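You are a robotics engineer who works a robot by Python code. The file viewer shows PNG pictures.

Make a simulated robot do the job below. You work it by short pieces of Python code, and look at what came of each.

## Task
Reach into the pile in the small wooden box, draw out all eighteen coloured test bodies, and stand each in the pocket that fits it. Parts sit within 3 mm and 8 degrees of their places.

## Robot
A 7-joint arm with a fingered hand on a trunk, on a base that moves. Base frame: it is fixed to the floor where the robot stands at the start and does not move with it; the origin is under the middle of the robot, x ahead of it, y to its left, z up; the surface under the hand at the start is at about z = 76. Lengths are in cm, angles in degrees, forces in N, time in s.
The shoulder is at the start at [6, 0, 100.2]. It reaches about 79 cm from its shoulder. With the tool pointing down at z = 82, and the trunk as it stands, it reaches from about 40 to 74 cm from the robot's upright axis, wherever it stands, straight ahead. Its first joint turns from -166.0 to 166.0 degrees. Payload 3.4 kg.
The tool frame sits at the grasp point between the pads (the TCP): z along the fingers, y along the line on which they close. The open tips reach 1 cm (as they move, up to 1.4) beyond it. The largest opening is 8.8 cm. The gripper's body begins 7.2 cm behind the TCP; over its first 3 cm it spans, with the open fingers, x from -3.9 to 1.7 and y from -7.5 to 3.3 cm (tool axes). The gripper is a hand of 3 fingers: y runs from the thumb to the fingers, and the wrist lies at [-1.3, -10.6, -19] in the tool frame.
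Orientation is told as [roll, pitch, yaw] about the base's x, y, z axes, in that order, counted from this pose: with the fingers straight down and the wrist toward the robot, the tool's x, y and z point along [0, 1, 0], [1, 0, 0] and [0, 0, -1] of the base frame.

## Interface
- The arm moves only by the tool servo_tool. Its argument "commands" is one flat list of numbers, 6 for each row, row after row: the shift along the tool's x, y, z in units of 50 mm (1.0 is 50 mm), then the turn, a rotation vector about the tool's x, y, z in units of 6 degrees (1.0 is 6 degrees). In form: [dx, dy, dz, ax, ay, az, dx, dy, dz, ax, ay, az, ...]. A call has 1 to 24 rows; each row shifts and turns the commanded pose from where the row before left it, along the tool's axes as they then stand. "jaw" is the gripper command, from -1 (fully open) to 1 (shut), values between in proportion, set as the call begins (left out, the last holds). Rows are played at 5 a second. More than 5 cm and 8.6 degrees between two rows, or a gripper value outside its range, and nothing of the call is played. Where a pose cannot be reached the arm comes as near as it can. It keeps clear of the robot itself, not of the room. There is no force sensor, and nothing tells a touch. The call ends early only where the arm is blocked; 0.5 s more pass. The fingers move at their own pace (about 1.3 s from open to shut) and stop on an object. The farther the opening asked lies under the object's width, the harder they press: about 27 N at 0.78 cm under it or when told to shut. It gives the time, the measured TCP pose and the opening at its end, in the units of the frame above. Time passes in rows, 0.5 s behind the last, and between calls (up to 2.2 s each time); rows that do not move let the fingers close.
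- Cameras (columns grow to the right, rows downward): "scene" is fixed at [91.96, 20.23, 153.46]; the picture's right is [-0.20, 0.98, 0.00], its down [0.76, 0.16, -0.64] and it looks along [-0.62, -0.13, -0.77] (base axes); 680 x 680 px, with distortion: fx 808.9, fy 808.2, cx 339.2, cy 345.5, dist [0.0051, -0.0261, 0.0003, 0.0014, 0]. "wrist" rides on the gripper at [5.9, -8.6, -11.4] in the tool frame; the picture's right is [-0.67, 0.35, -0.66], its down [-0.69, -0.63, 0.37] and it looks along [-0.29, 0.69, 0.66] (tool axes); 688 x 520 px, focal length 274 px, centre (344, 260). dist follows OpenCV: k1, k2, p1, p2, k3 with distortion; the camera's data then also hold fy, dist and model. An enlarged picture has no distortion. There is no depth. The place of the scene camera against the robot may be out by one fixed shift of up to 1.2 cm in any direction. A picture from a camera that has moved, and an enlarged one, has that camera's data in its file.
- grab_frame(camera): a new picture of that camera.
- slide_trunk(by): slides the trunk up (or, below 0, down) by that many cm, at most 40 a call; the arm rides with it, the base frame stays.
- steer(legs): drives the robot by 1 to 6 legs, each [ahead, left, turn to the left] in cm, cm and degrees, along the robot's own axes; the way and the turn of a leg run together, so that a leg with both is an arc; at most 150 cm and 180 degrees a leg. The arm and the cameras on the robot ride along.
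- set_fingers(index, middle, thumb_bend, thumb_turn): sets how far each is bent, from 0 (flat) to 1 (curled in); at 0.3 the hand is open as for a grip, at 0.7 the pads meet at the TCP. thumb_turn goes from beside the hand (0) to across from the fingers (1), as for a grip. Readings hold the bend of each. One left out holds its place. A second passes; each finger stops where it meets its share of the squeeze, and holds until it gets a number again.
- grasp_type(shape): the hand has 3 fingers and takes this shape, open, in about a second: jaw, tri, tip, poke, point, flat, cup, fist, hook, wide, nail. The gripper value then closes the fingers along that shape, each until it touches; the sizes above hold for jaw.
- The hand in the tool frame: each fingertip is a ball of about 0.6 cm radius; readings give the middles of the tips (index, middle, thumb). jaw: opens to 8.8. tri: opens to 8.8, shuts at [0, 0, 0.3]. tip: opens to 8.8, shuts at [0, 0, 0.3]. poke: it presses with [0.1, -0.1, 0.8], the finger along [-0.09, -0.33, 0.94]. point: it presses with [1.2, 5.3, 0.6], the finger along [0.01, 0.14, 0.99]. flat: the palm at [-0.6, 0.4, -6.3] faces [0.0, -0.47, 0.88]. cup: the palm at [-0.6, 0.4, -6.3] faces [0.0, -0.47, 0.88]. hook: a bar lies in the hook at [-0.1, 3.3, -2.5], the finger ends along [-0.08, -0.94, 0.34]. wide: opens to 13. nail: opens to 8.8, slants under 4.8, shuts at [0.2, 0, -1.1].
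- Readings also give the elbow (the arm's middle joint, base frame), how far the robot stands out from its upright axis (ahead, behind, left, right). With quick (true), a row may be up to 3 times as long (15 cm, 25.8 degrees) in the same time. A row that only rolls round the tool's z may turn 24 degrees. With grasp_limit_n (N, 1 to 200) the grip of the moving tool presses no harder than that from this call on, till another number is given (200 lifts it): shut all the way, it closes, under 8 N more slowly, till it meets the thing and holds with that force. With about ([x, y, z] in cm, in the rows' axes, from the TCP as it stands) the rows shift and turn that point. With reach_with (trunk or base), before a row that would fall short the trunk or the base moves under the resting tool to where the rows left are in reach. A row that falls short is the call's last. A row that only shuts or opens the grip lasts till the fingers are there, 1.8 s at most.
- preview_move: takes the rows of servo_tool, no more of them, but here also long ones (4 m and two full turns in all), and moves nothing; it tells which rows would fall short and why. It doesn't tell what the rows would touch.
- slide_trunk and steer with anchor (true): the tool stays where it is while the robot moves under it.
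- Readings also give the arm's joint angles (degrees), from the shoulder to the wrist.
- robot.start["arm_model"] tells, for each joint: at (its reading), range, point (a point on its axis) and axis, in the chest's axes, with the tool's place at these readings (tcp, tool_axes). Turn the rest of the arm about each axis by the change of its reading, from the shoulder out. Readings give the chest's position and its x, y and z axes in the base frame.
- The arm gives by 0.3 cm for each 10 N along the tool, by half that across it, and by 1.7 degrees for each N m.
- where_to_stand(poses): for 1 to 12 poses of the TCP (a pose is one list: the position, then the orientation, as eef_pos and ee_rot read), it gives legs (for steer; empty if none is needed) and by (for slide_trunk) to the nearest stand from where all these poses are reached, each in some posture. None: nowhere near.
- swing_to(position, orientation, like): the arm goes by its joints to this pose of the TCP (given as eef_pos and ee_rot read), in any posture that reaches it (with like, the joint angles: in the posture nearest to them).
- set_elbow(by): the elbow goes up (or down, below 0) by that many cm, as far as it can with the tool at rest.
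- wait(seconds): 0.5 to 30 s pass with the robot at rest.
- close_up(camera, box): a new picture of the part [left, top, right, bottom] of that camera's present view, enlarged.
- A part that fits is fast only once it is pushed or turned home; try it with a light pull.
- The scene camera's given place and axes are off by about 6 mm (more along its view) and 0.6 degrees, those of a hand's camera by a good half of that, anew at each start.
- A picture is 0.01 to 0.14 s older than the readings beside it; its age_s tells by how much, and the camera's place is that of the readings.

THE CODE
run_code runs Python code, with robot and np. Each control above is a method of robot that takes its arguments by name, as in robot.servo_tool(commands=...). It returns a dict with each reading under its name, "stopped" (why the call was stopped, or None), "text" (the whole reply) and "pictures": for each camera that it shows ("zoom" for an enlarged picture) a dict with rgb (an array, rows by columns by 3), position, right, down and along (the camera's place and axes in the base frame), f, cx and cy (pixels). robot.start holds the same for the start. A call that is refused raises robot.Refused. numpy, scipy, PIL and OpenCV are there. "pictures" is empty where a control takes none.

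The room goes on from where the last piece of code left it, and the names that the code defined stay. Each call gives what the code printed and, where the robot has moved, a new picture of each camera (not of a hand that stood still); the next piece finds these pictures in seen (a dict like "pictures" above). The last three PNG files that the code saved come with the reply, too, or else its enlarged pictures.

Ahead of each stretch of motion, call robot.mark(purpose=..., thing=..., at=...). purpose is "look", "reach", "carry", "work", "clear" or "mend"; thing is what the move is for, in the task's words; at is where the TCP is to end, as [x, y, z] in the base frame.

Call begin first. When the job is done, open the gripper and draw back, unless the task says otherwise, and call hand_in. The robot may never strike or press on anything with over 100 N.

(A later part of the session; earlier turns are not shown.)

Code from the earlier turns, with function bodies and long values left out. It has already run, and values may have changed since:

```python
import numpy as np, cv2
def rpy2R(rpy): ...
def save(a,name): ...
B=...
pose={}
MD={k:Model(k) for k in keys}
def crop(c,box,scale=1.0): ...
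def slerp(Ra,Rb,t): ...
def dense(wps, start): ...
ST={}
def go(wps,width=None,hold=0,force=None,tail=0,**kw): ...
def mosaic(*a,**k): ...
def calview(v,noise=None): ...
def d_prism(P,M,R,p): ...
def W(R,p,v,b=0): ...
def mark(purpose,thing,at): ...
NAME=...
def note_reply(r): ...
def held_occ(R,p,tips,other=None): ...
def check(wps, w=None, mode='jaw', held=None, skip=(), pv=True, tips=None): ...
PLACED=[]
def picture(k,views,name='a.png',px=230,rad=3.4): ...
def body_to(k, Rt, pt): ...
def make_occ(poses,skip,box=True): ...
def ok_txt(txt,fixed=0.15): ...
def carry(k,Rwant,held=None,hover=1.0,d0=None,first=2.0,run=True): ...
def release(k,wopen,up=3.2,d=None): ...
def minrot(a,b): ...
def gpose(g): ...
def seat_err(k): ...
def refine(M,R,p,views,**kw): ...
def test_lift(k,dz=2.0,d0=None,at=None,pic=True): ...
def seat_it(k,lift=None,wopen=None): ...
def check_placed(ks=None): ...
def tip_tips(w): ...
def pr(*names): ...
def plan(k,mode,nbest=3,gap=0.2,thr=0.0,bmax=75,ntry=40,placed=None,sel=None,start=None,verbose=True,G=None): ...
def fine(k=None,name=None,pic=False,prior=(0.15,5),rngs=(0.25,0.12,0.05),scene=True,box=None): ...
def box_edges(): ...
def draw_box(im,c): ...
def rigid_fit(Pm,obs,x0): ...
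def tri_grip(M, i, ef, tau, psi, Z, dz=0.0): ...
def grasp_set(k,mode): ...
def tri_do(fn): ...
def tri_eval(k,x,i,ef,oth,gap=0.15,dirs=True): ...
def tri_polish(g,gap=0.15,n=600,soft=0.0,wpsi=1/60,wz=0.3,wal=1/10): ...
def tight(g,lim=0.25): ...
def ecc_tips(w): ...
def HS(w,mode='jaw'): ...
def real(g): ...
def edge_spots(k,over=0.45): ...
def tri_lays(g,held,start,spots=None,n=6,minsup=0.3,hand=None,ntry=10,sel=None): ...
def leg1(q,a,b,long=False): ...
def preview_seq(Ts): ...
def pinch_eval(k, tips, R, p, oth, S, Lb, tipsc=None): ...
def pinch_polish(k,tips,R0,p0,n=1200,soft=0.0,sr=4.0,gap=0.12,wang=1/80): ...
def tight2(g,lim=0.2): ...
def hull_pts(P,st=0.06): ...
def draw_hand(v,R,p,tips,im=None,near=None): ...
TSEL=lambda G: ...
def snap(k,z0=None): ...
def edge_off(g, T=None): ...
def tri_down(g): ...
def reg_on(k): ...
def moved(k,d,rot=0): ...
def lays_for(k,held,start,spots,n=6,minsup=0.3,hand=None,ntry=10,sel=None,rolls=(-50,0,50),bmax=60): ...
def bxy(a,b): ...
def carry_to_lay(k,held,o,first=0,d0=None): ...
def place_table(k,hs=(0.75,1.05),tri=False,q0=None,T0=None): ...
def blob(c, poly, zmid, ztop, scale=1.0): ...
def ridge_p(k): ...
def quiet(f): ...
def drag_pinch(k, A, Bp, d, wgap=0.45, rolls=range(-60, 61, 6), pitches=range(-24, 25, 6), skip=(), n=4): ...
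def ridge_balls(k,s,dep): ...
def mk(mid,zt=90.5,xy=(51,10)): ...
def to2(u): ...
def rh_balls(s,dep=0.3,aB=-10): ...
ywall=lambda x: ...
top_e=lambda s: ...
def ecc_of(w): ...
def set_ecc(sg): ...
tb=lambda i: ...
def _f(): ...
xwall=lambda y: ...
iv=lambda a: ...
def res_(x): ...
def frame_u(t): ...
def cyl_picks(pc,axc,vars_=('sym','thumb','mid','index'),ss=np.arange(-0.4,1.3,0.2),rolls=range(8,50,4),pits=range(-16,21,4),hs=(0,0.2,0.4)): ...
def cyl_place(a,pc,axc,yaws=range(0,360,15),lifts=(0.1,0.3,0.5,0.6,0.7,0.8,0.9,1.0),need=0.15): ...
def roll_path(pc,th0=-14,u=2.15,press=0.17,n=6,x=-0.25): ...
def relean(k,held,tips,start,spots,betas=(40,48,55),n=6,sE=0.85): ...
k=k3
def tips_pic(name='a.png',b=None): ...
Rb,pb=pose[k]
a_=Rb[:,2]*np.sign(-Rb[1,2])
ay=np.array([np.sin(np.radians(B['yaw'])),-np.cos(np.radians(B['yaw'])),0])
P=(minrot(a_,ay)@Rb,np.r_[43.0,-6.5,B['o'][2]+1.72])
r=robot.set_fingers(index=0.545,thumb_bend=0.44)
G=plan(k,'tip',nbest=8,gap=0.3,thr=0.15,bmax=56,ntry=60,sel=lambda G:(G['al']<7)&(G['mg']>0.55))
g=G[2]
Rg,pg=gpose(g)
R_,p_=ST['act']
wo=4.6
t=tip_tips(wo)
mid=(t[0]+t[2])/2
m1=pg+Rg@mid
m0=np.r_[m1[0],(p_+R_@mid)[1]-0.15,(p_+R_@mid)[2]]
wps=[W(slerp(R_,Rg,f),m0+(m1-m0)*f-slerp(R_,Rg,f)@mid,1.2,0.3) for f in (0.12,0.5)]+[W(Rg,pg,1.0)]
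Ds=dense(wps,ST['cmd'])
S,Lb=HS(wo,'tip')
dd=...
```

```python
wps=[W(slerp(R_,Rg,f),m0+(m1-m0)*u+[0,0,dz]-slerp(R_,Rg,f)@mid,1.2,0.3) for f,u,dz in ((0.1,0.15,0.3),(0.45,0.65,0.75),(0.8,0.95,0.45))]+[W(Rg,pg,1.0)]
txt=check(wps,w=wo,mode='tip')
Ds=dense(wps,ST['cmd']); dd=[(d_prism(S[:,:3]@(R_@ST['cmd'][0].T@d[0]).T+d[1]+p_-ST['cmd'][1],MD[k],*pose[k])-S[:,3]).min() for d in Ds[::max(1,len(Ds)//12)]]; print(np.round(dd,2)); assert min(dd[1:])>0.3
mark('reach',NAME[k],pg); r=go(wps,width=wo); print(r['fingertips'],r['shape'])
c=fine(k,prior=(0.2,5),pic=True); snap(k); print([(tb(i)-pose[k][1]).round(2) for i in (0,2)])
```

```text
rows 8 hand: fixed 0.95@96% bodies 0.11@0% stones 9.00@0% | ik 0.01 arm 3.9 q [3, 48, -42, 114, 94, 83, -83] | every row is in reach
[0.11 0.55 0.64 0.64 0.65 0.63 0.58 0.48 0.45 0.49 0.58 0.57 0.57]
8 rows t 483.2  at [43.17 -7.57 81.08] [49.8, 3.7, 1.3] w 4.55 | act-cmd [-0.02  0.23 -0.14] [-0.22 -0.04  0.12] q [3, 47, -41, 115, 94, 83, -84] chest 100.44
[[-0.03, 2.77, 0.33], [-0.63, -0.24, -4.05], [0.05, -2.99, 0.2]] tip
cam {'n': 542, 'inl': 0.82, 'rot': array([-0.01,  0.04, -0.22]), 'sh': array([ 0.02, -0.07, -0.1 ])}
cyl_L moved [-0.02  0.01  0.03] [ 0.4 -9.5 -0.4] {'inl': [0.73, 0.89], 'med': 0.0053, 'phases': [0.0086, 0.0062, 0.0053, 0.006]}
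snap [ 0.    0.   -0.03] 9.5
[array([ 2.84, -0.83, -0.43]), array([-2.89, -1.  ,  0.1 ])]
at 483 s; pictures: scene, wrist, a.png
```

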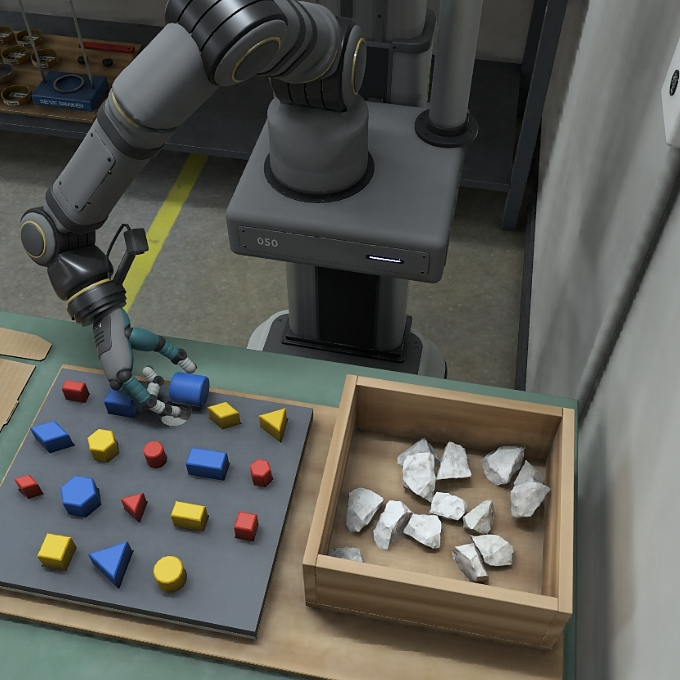

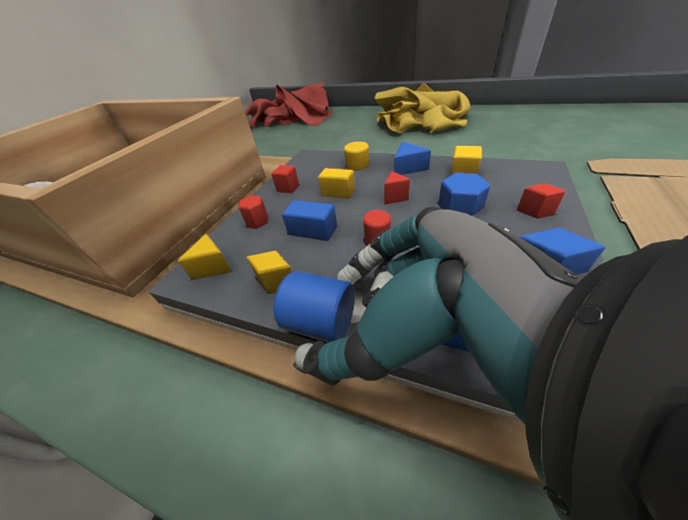

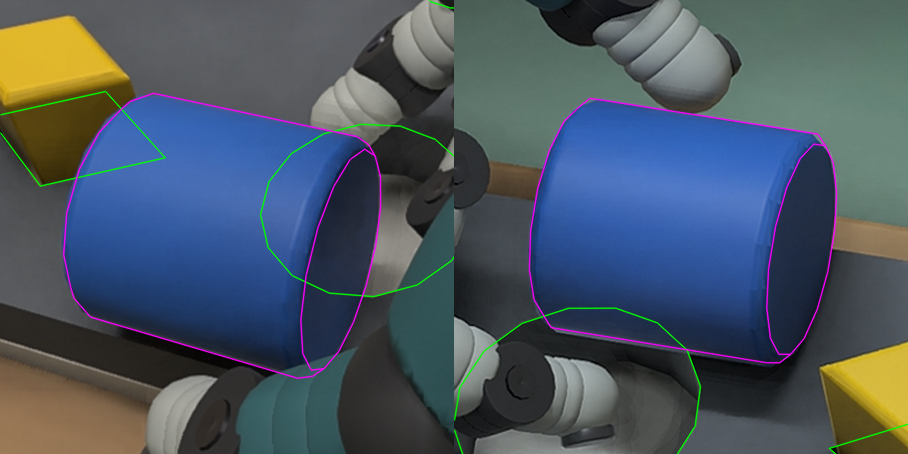

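```python
r=go([],hold=1,width=0.0,force=9); print(r['fingertips'])
held=test_lift(k,1.3)
```

```text
1 rows t 484.9  at [43.16 -7.54 81.06] [49.8, 3.7, 1.3] w 2.86 | act-cmd [-0.03  0.25 -0.16] [-0.25 -0.02  0.13] q [3, 47, -41, 115, 94, 82, -84] chest 100.44
[[-0.03, 1.97, 0.29], [-0.69, -0.29, -4.66], [0.03, -2.2, 0.25]]
cam {'n': 546, 'inl': 0.82, 'rot': array([-0.  ,  0.03, -0.23]), 'sh': array([ 0.02, -0.08, -0.11])}
cyl_L moved [-0.06 -0.    0.08] [-0.7 -9.7  0.2] {'inl': [0.64, 0.76], 'med': 0.006, 'phases': [0.0069, 0.0082, 0.0086, 0.006]}
2 rows t 485.8  at [43.3  -7.37 82.17] [49.8, 3.7, 1.3] w 2.84 | act-cmd [ 0.11  0.43 -0.35] [-0.18 -0.08  0.12] q [1, 46, -43, 115, 93, 83, -82] chest 100.41
[[-0.03, 1.97, 0.29], [-0.62, -0.19, -4.86], [0.03, -2.2, 0.25]]
cam {'n': 536, 'inl': 0.81, 'rot': array([-0.1 ,  0.06, -0.25]), 'sh': array([-0.03, -0.15, -0.  ])}
cyl_L moved [-0.01 -0.16 -0.04] [-1.2  9.5 -0.3] {'inl': [0.52, 0.85], 'med': 0.0055, 'phases': [0.0059, 0.0055, 0.0064, 0.0055]}
slip [-0.04  0.02  0.01] [ 6.  -0.9  7.3]
at 486 s; pictures: scene, wrist, a.png
```

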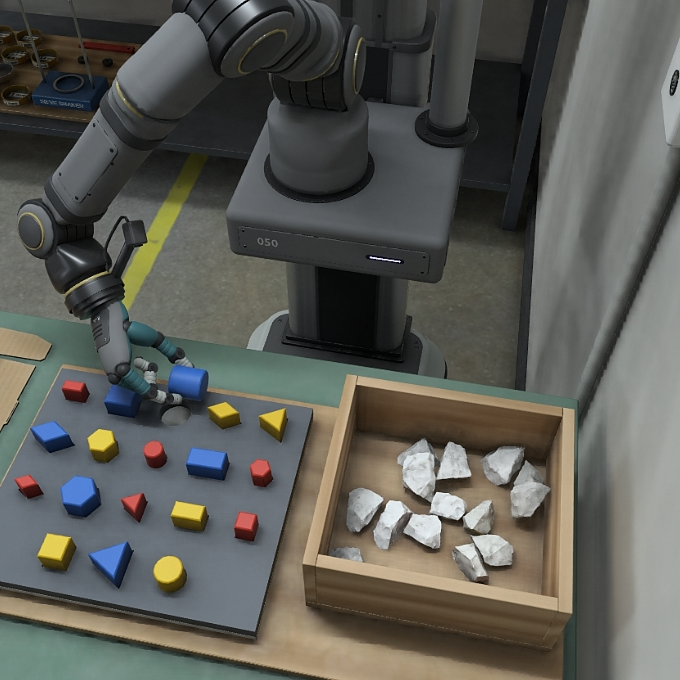

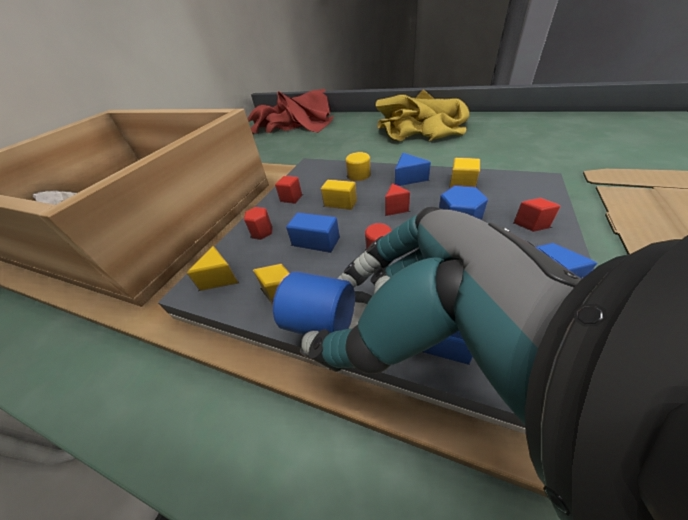

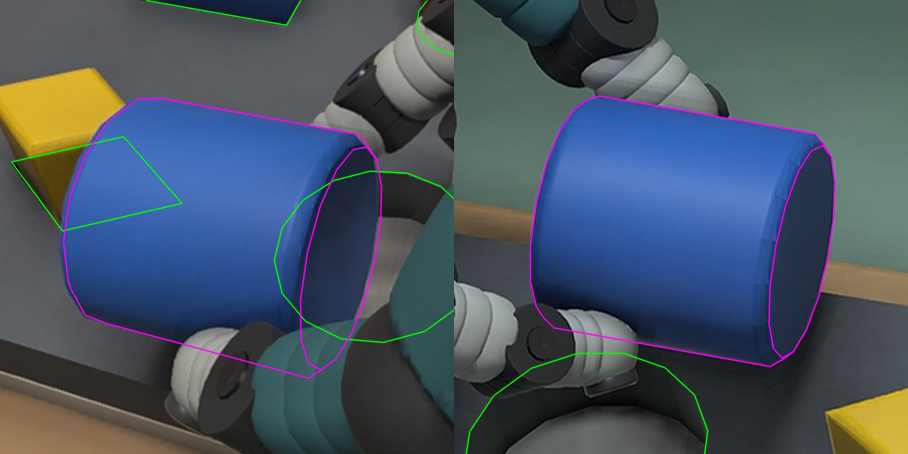

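```python
held=carry(k,g['Rp'],held,first=1.5)
```

```text
low path 0.5 room 1.35
rows 14 hand: fixed 1.94@0% bodies 1.56@0% stones 9.00@0% | ik 0.02 arm 3.9 q [-78, 70, -81, 126, 59, 22, -29] | every row is in reach
14 rows t 489.1  at [45.38 -7.77 83.36] [-38.4, 0.7, -14.5] w 2.84 | act-cmd [ 0.04  0.35 -0.15] [-0.09  0.11 -0.03] q [-78, 70, -80, 126, 57, 22, -27] chest 100.4
[[-0.03, 1.97, 0.29], [-0.62, -0.19, -4.86], [0.03, -2.2, 0.25]]
cam {'n': 706, 'inl': 0.71, 'rot': array([ 0.02,  0.1 , -0.18]), 'sh': array([ 0.04,  0.02, -0.07])} body {'inl': [0.71, 0.34], 'med': 0.0043, 'phases': [0.0054, 0.0095, 0.0043, 0.0074]}
off seat [array([-0.04,  0.1 ,  2.47]), array([ 0.26, -0.11,  1.59])]
at 489 s; pictures: scene, wrist, a.png
```

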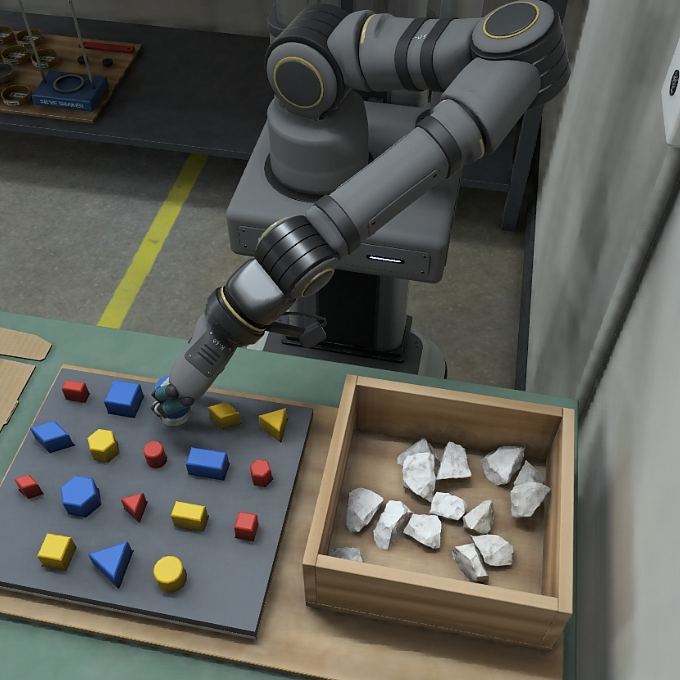

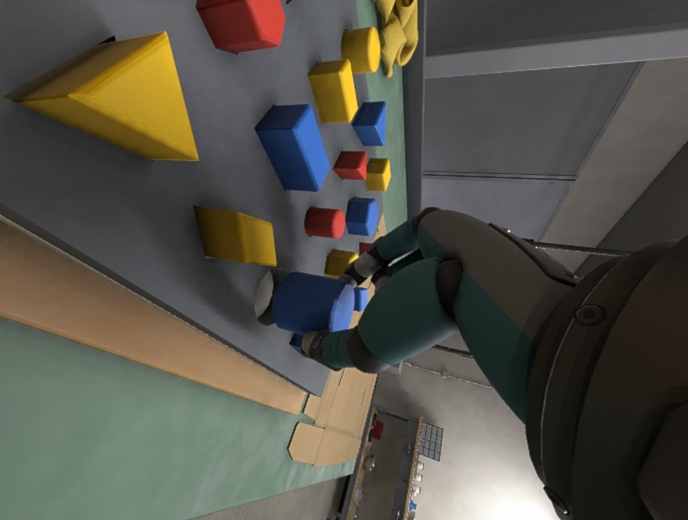

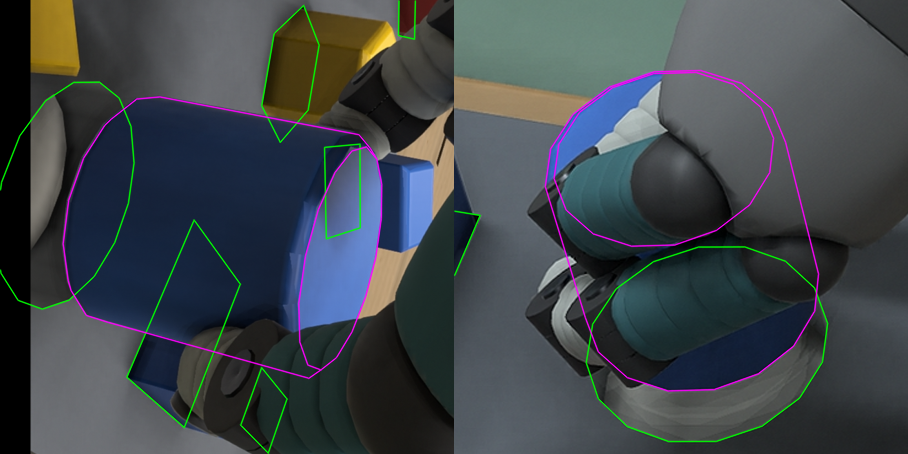

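```python
seat_it(k); picture(k,ST['views'])
```

```text
lift 0.1 room 0.78
error before [-0.04  0.1   2.47] [ 0.3 -0.1  1.6]
4 rows t 490.4  at [45.47 -7.88 80.94] [-38.4, 0.6, -15.9] w 2.84 | act-cmd [ 0.09  0.34 -0.21] [-0.01  0.11  0.1 ] q [-76, 73, -76, 124, 59, 20, -24] chest 100.4
cam {'n': 565, 'inl': 0.77, 'rot': array([-0.05, -0.03, -0.01]), 'sh': array([ 0.01,  0.02, -0.08])} body {'inl': [0.26, 0.16], 'med': 0.0032, 'phases': [0.0057, 0.0057, 0.0032, 0.0069]}
left [0.03 0.02 0.03] [ 0.2 -0.3  1.2]
IN 18
at 490 s; pictures: scene, wrist, a.png
```

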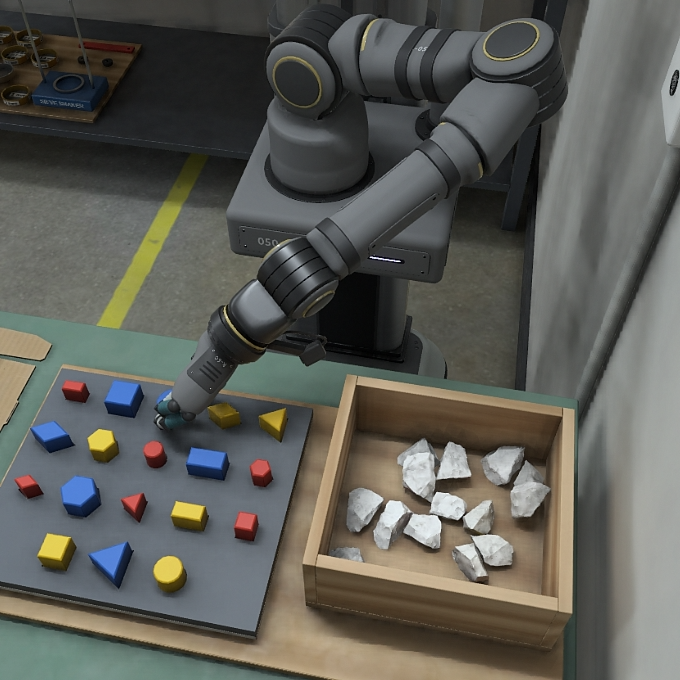

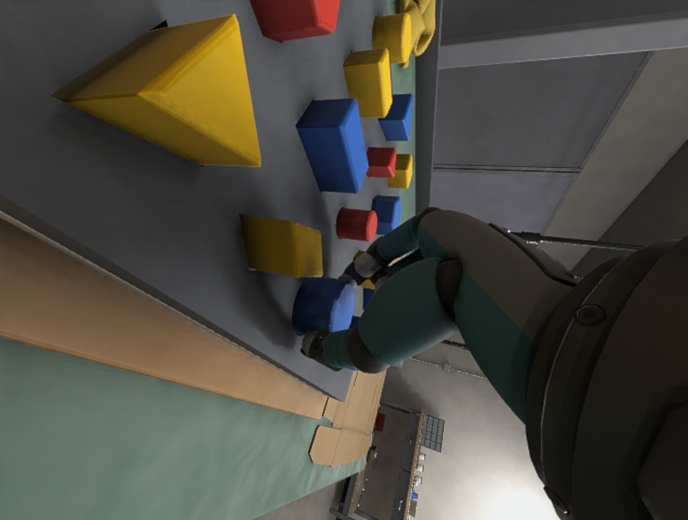

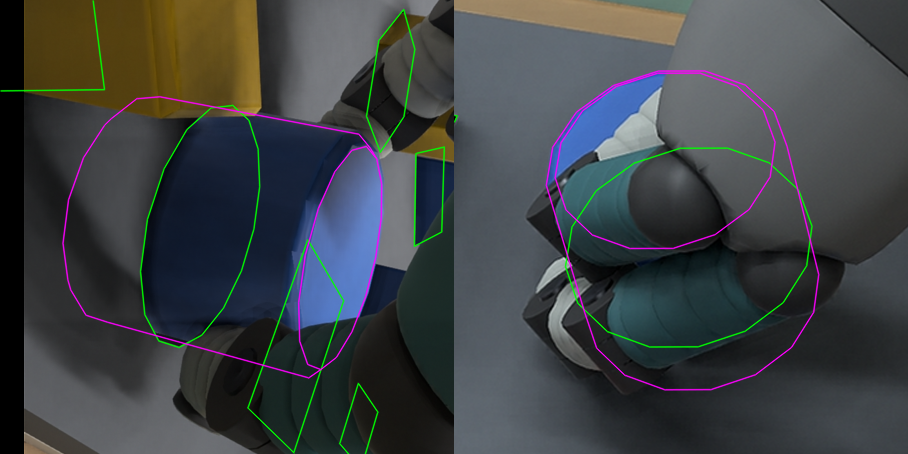

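```python
release(k,4.4,up=3.4)
R_,p_=ST['act']; Re=rpy2R([-15,0,-15]); pe=np.array([45.0,-6.0,96.0]); wps=[W(slerp(R_,Re,0.2),p_+[0,0.3,4],3.0,2),W(Re,pe,3.0)]
txt=check(wps,w=8.8,mode='tip'); assert ok_txt(txt,0.3); mark('clear',NAME[k],pe); r=go(wps,width=8.8); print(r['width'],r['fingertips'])
pr('check_placed'); check_placed(PLACED)
```

```text
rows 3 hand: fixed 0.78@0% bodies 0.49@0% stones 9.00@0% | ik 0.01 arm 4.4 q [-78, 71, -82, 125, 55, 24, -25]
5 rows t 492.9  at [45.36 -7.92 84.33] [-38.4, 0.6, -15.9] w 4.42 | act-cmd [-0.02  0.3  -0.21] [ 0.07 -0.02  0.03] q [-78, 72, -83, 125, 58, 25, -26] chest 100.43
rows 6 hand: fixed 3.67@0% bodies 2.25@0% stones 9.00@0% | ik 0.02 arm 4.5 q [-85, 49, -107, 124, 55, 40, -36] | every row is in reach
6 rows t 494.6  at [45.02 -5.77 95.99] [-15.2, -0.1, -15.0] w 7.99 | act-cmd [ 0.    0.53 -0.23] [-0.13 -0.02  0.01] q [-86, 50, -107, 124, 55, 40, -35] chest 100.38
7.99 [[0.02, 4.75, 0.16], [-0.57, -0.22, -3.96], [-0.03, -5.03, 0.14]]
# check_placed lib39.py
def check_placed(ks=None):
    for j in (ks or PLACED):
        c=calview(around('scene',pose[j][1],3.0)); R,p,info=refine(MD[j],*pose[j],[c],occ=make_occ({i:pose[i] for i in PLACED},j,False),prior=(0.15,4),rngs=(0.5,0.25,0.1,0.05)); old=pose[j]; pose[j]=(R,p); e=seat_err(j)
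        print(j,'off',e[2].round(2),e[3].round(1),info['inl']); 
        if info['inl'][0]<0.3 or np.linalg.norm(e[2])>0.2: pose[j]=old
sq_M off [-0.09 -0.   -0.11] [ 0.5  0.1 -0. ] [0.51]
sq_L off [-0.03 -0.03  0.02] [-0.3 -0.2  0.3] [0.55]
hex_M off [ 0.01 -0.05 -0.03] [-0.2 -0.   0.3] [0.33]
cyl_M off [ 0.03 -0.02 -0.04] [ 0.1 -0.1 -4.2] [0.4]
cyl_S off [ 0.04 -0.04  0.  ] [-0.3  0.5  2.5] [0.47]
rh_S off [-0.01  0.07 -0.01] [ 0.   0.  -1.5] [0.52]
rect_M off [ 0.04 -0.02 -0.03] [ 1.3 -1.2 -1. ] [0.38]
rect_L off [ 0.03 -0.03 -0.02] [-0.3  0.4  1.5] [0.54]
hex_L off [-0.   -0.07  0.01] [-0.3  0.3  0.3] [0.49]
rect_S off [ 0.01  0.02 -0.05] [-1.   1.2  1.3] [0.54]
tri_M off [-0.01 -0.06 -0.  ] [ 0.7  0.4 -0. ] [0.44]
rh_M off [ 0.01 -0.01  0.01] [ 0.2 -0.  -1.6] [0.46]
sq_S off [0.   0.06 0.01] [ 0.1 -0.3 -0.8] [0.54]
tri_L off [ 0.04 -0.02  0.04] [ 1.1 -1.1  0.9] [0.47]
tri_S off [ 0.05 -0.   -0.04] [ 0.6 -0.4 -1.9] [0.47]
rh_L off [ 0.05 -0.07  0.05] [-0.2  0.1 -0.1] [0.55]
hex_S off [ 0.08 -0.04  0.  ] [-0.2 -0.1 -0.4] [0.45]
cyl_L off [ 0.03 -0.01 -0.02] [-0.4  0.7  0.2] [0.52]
at 503 s; pictures: scene, wrist
```

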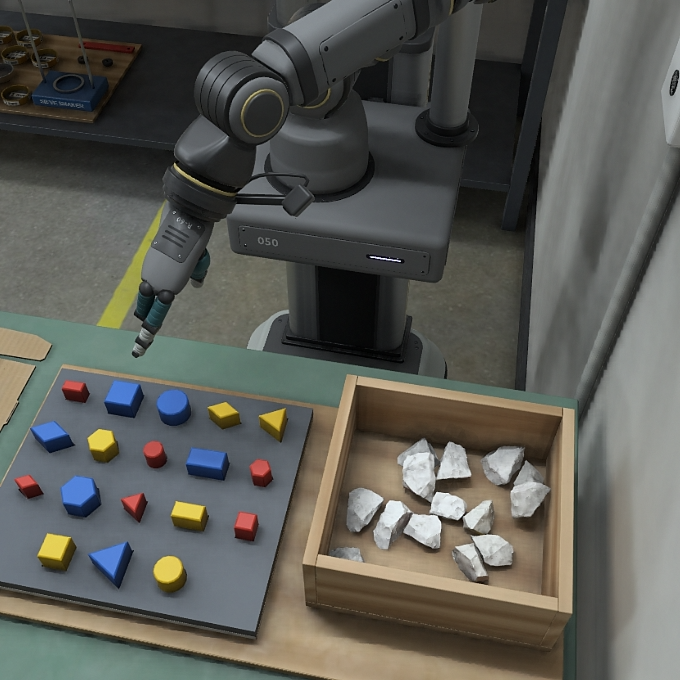

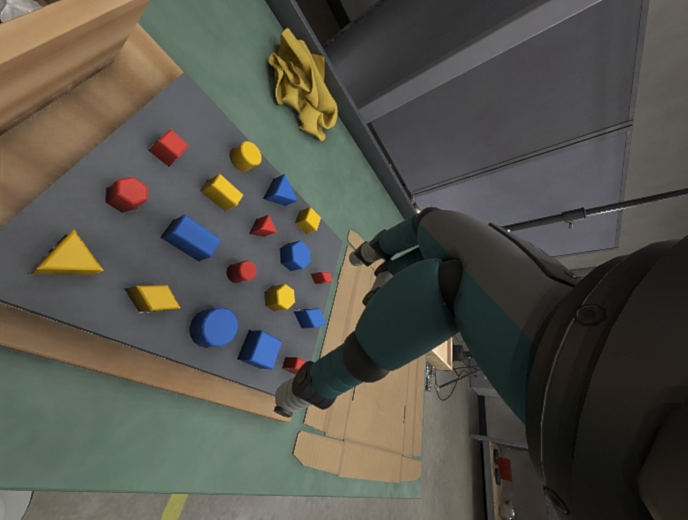

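```python
c=fine(None,box=[0,100,400,420]); cs=calview(mosaic('scene',[0,360,330,640])); R_,p_=ST['act']; worst=np.zeros(2)
for j in PLACED:
    R,p,info=refine(MD[j],*pose[j],[c,cs],occ=held_occ(R_,p_,ST['r']['fingertips'],make_occ({i:pose[i] for i in PLACED},j,False)),prior=(0.15,4),rngs=(0.25,0.1,0.05)); pose[j]=(R,p); e=seat_err(j)
    w_=e[3][:2] if j.startswith('cyl') else e[3]; worst=np.maximum(worst,[np.linalg.norm(e[2]),np.linalg.norm(w_)]); print(j,e[2].round(2),np.round(w_,1),info['inl'])
print('worst',worst.round(2),len(set(PLACED)))
save(crop(cs,(0,0,*cs['rgb'].shape[1::-1]),0.6)['rgb'],'a.png'); cb=calview(mosaic('scene',[300,370,590,660])); save(crop(cb,(0,0,*cb['rgb'].shape[1::-1]),0.5)['rgb'],'b.png')
```

```text
cam {'n': 987, 'inl': 0.78, 'rot': array([ 0.01,  0.17, -0.11]), 'sh': array([ 0.05, -0.02, -0.01])}
sq_M [-0.05  0.04 -0.03] [ 0.2 -0.2  0.6] [0.51, 0.42]
sq_L [-0.06 -0.05 -0.  ] [-0.4 -0.2  0.1] [0.42, 0.46]
hex_M [ 0.03 -0.04  0.01] [-0.5 -0.2  0.7] [0.32, 0.31]
cyl_M [ 0.05 -0.02 -0.02] [-0.  -0.8] [0.59, 0.4]
cyl_S [ 0.03 -0.04 -0.01] [-0.   0.3] [0.56, 0.44]
rh_S [-0.    0.08 -0.01] [ 0.3 -0.2 -1.5] [0.46, 0.51]
rect_M [ 0.04 -0.03 -0.01] [ 0.3 -0.8 -0.2] [0.38, 0.37]
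rect_L [ 0.04 -0.03 -0.01] [ 0.1 -0.3  1.5] [0.48, 0.54]
hex_L [-0.02 -0.07 -0.02] [-0.3  0.4  0.1] [0.47, 0.49]
rect_S [ 0.07  0.07 -0.01] [-0.1 -0.1  0.6] [0.34, 0.44]
tri_M [-0.01 -0.07 -0.  ] [-0.   0.4  0.5] [0.37, 0.35]
rh_M [ 0.02 -0.01  0.01] [ 0.5 -0.5 -1. ] [0.44, 0.46]
sq_S [-0.    0.06 -0.  ] [ 0.2 -0.2 -0.9] [0.53, 0.54]
tri_L [ 0.   -0.05 -0.01] [-0.1 -0.   1.2] [0.45, 0.43]
tri_S [0.05 0.   0.01] [ 0.1  0.3 -1.6] [0.48, 0.47]
rh_L [ 0.03 -0.09  0.01] [-0.3  0.2 -0. ] [0.45, 0.53]
hex_S [ 0.08 -0.04 -0.  ] [-0.1 -0.3  0.2] [0.45, 0.48]
cyl_L [ 0.04 -0.   -0.01] [-0.2  0.3] [0.48, 0.52]
worst [0.1  1.64] 18
at 511 s; pictures: a.png, b.png
```

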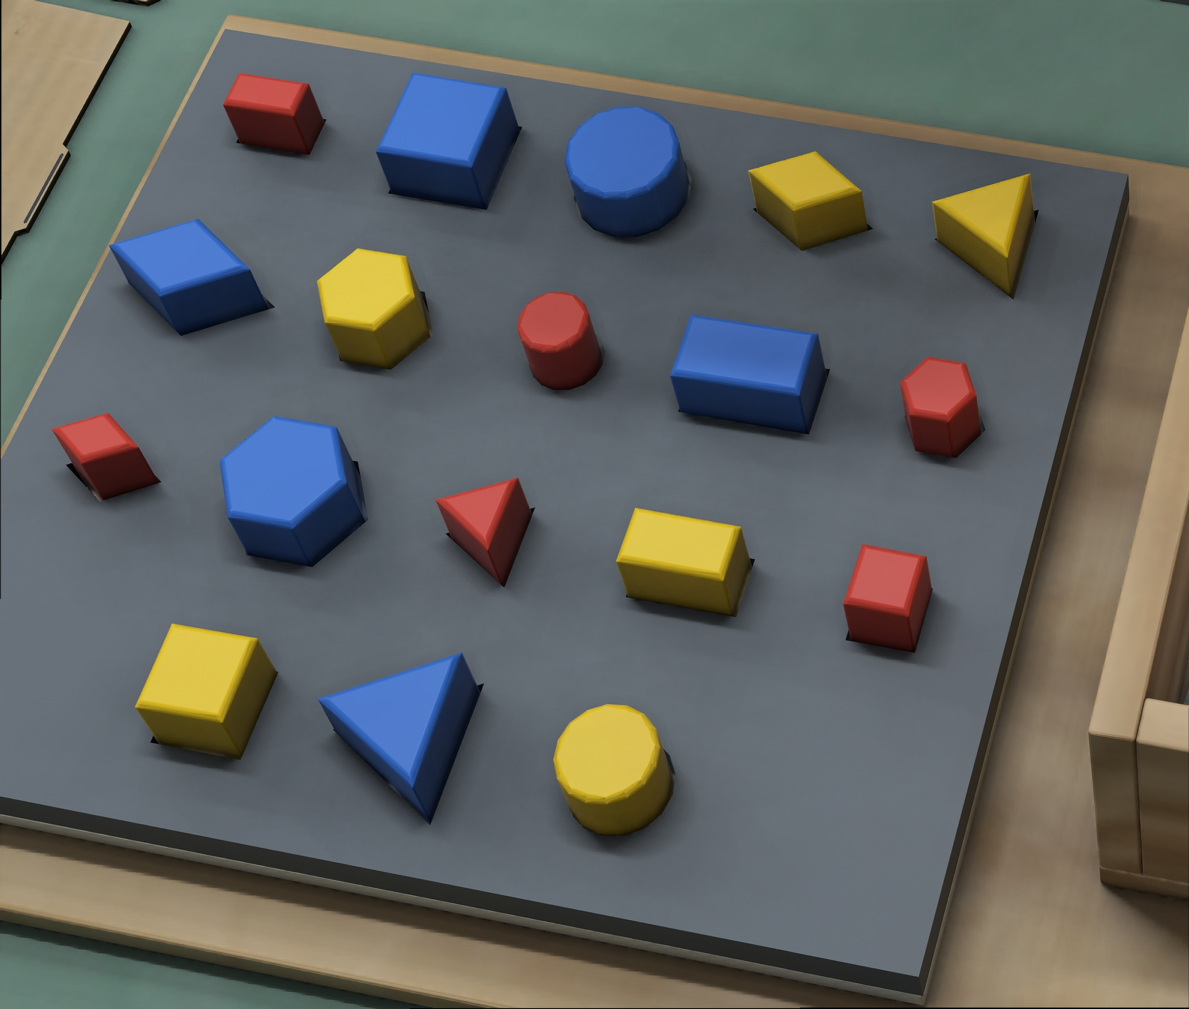

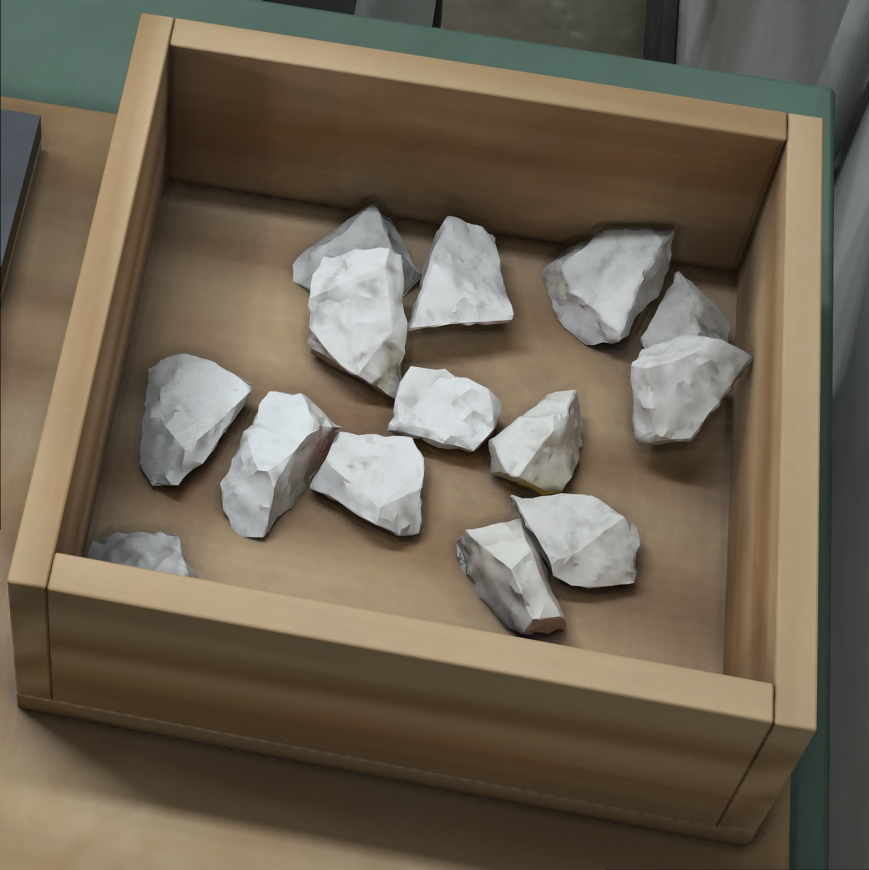

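```python
from PIL import Image
r = robot.grab_frame(camera="scene")
Image.fromarray(np.asarray(r["pictures"]["scene"]["rgb"]).astype(np.uint8)).resize((1360,1360), Image.LANCZOS).save("final_scene.png")
r2 = robot.grab_frame(camera="wrist")
Image.fromarray(np.asarray(r2["pictures"]["wrist"]["rgb"]).astype(np.uint8)).resize((1376,1040), Image.LANCZOS).save("final_wrist.png")
print(r2["text"][:1200])
```

```text
taken
at 514 s; pictures: final_scene.png, final_wrist.png
```

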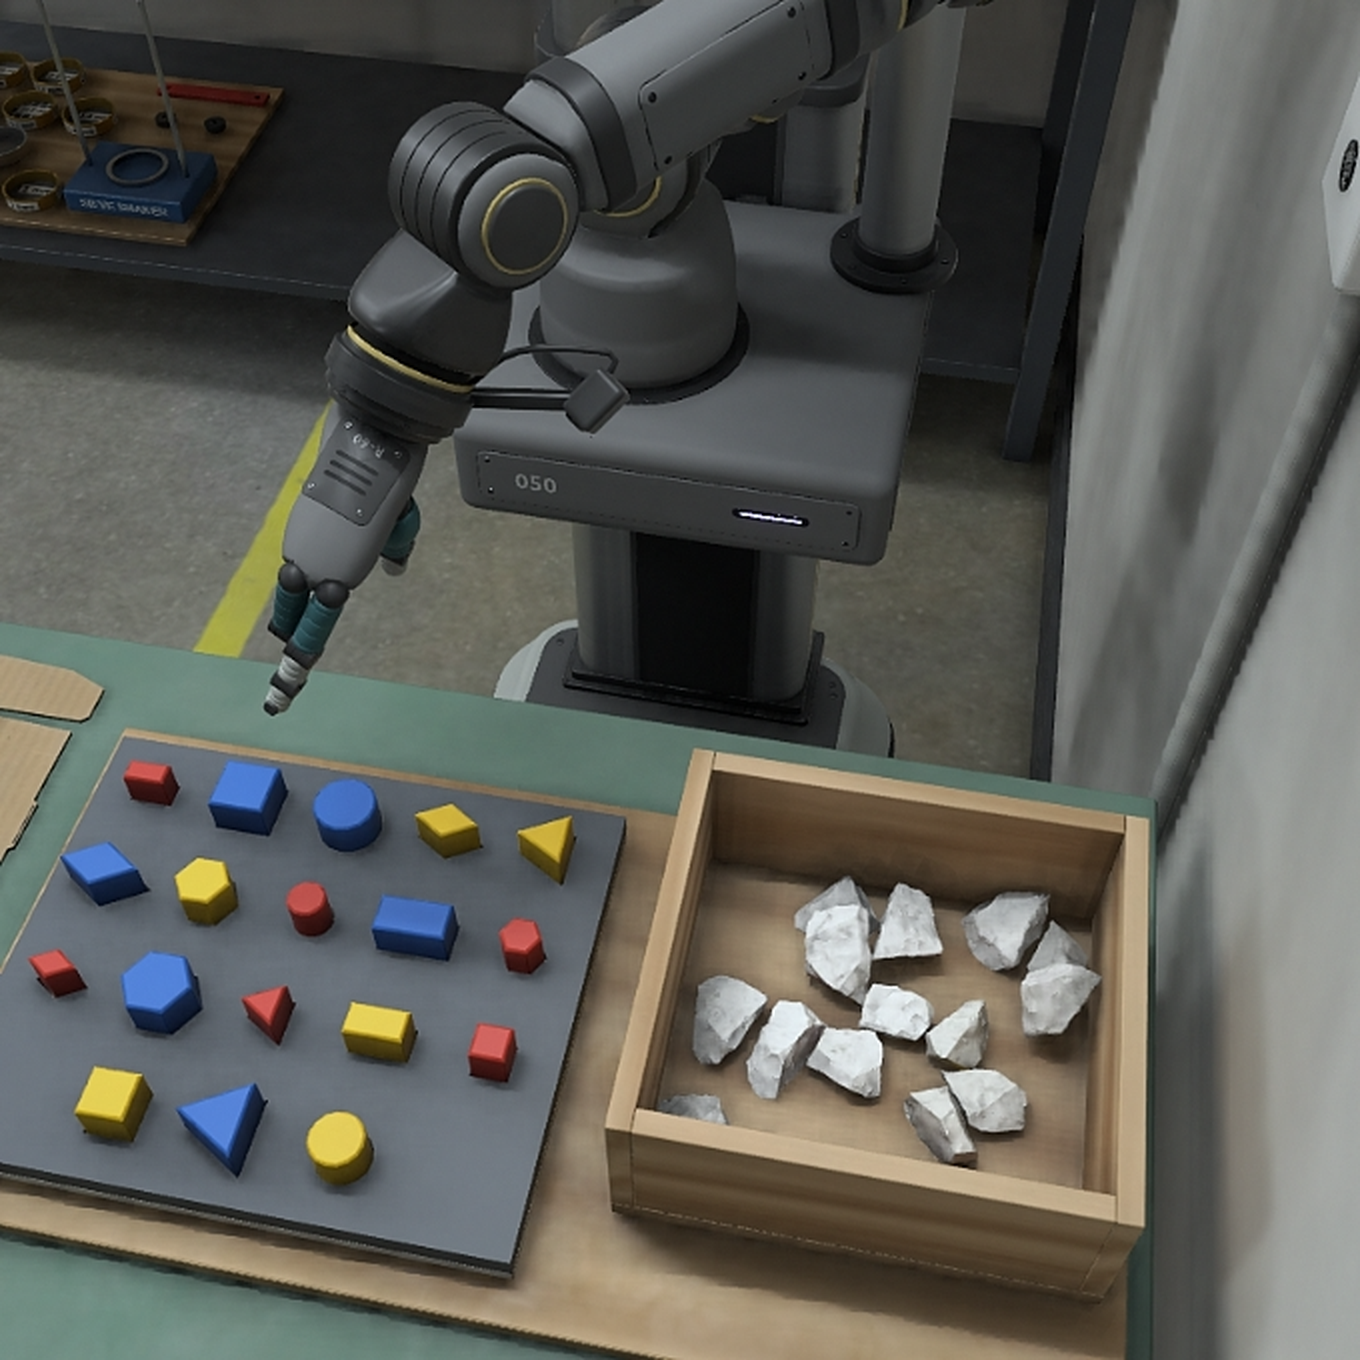

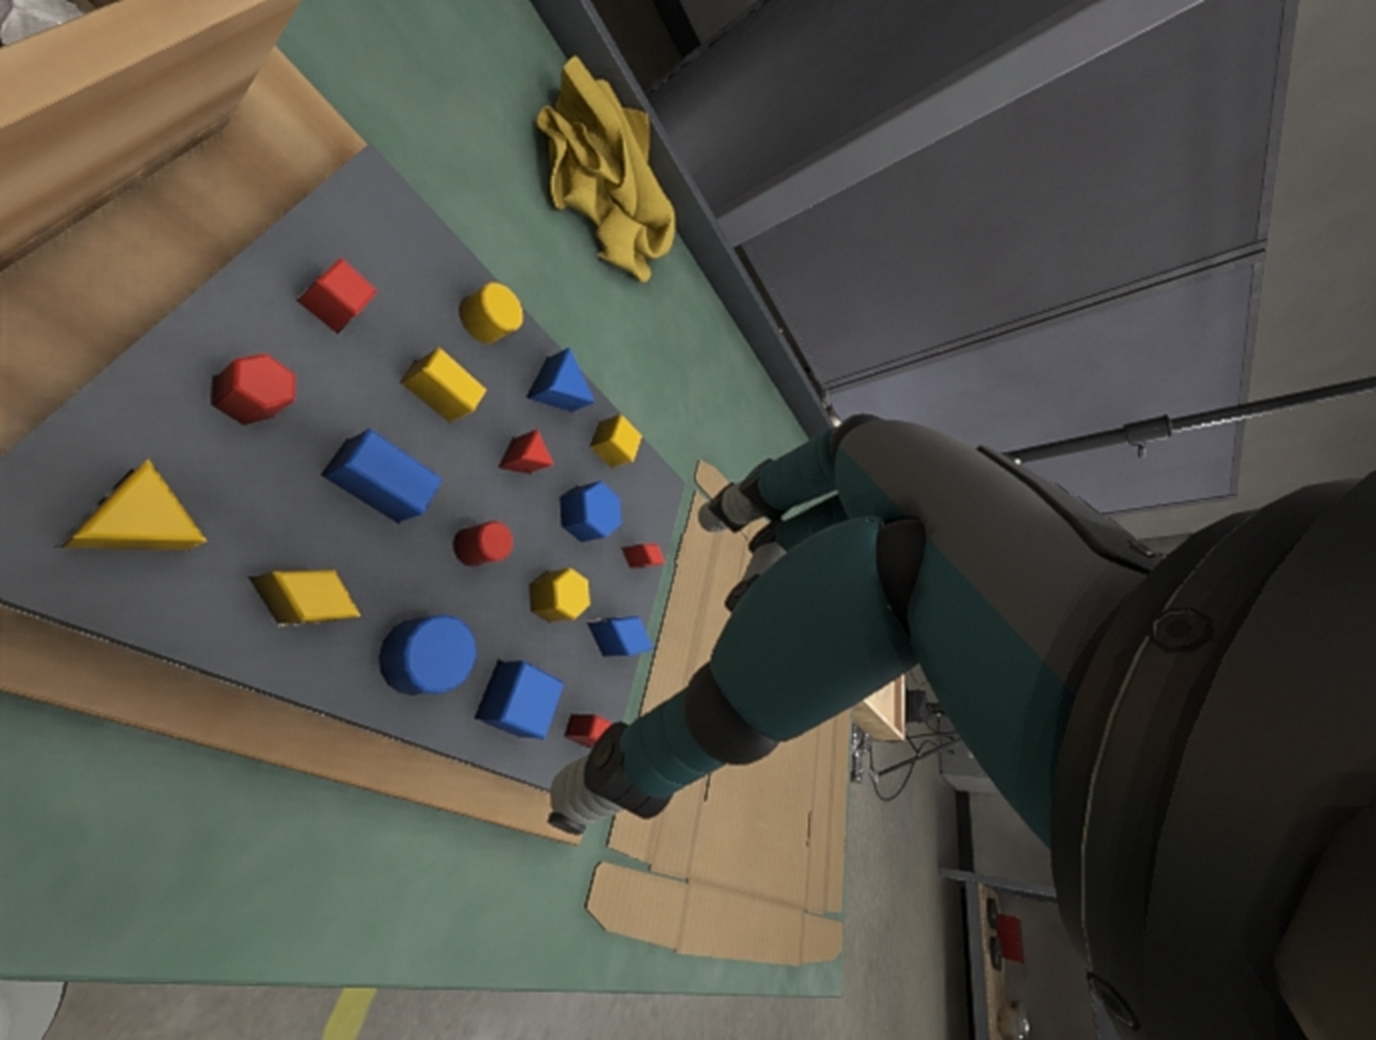

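Request:
hand_in()

```text
Handed in.
```

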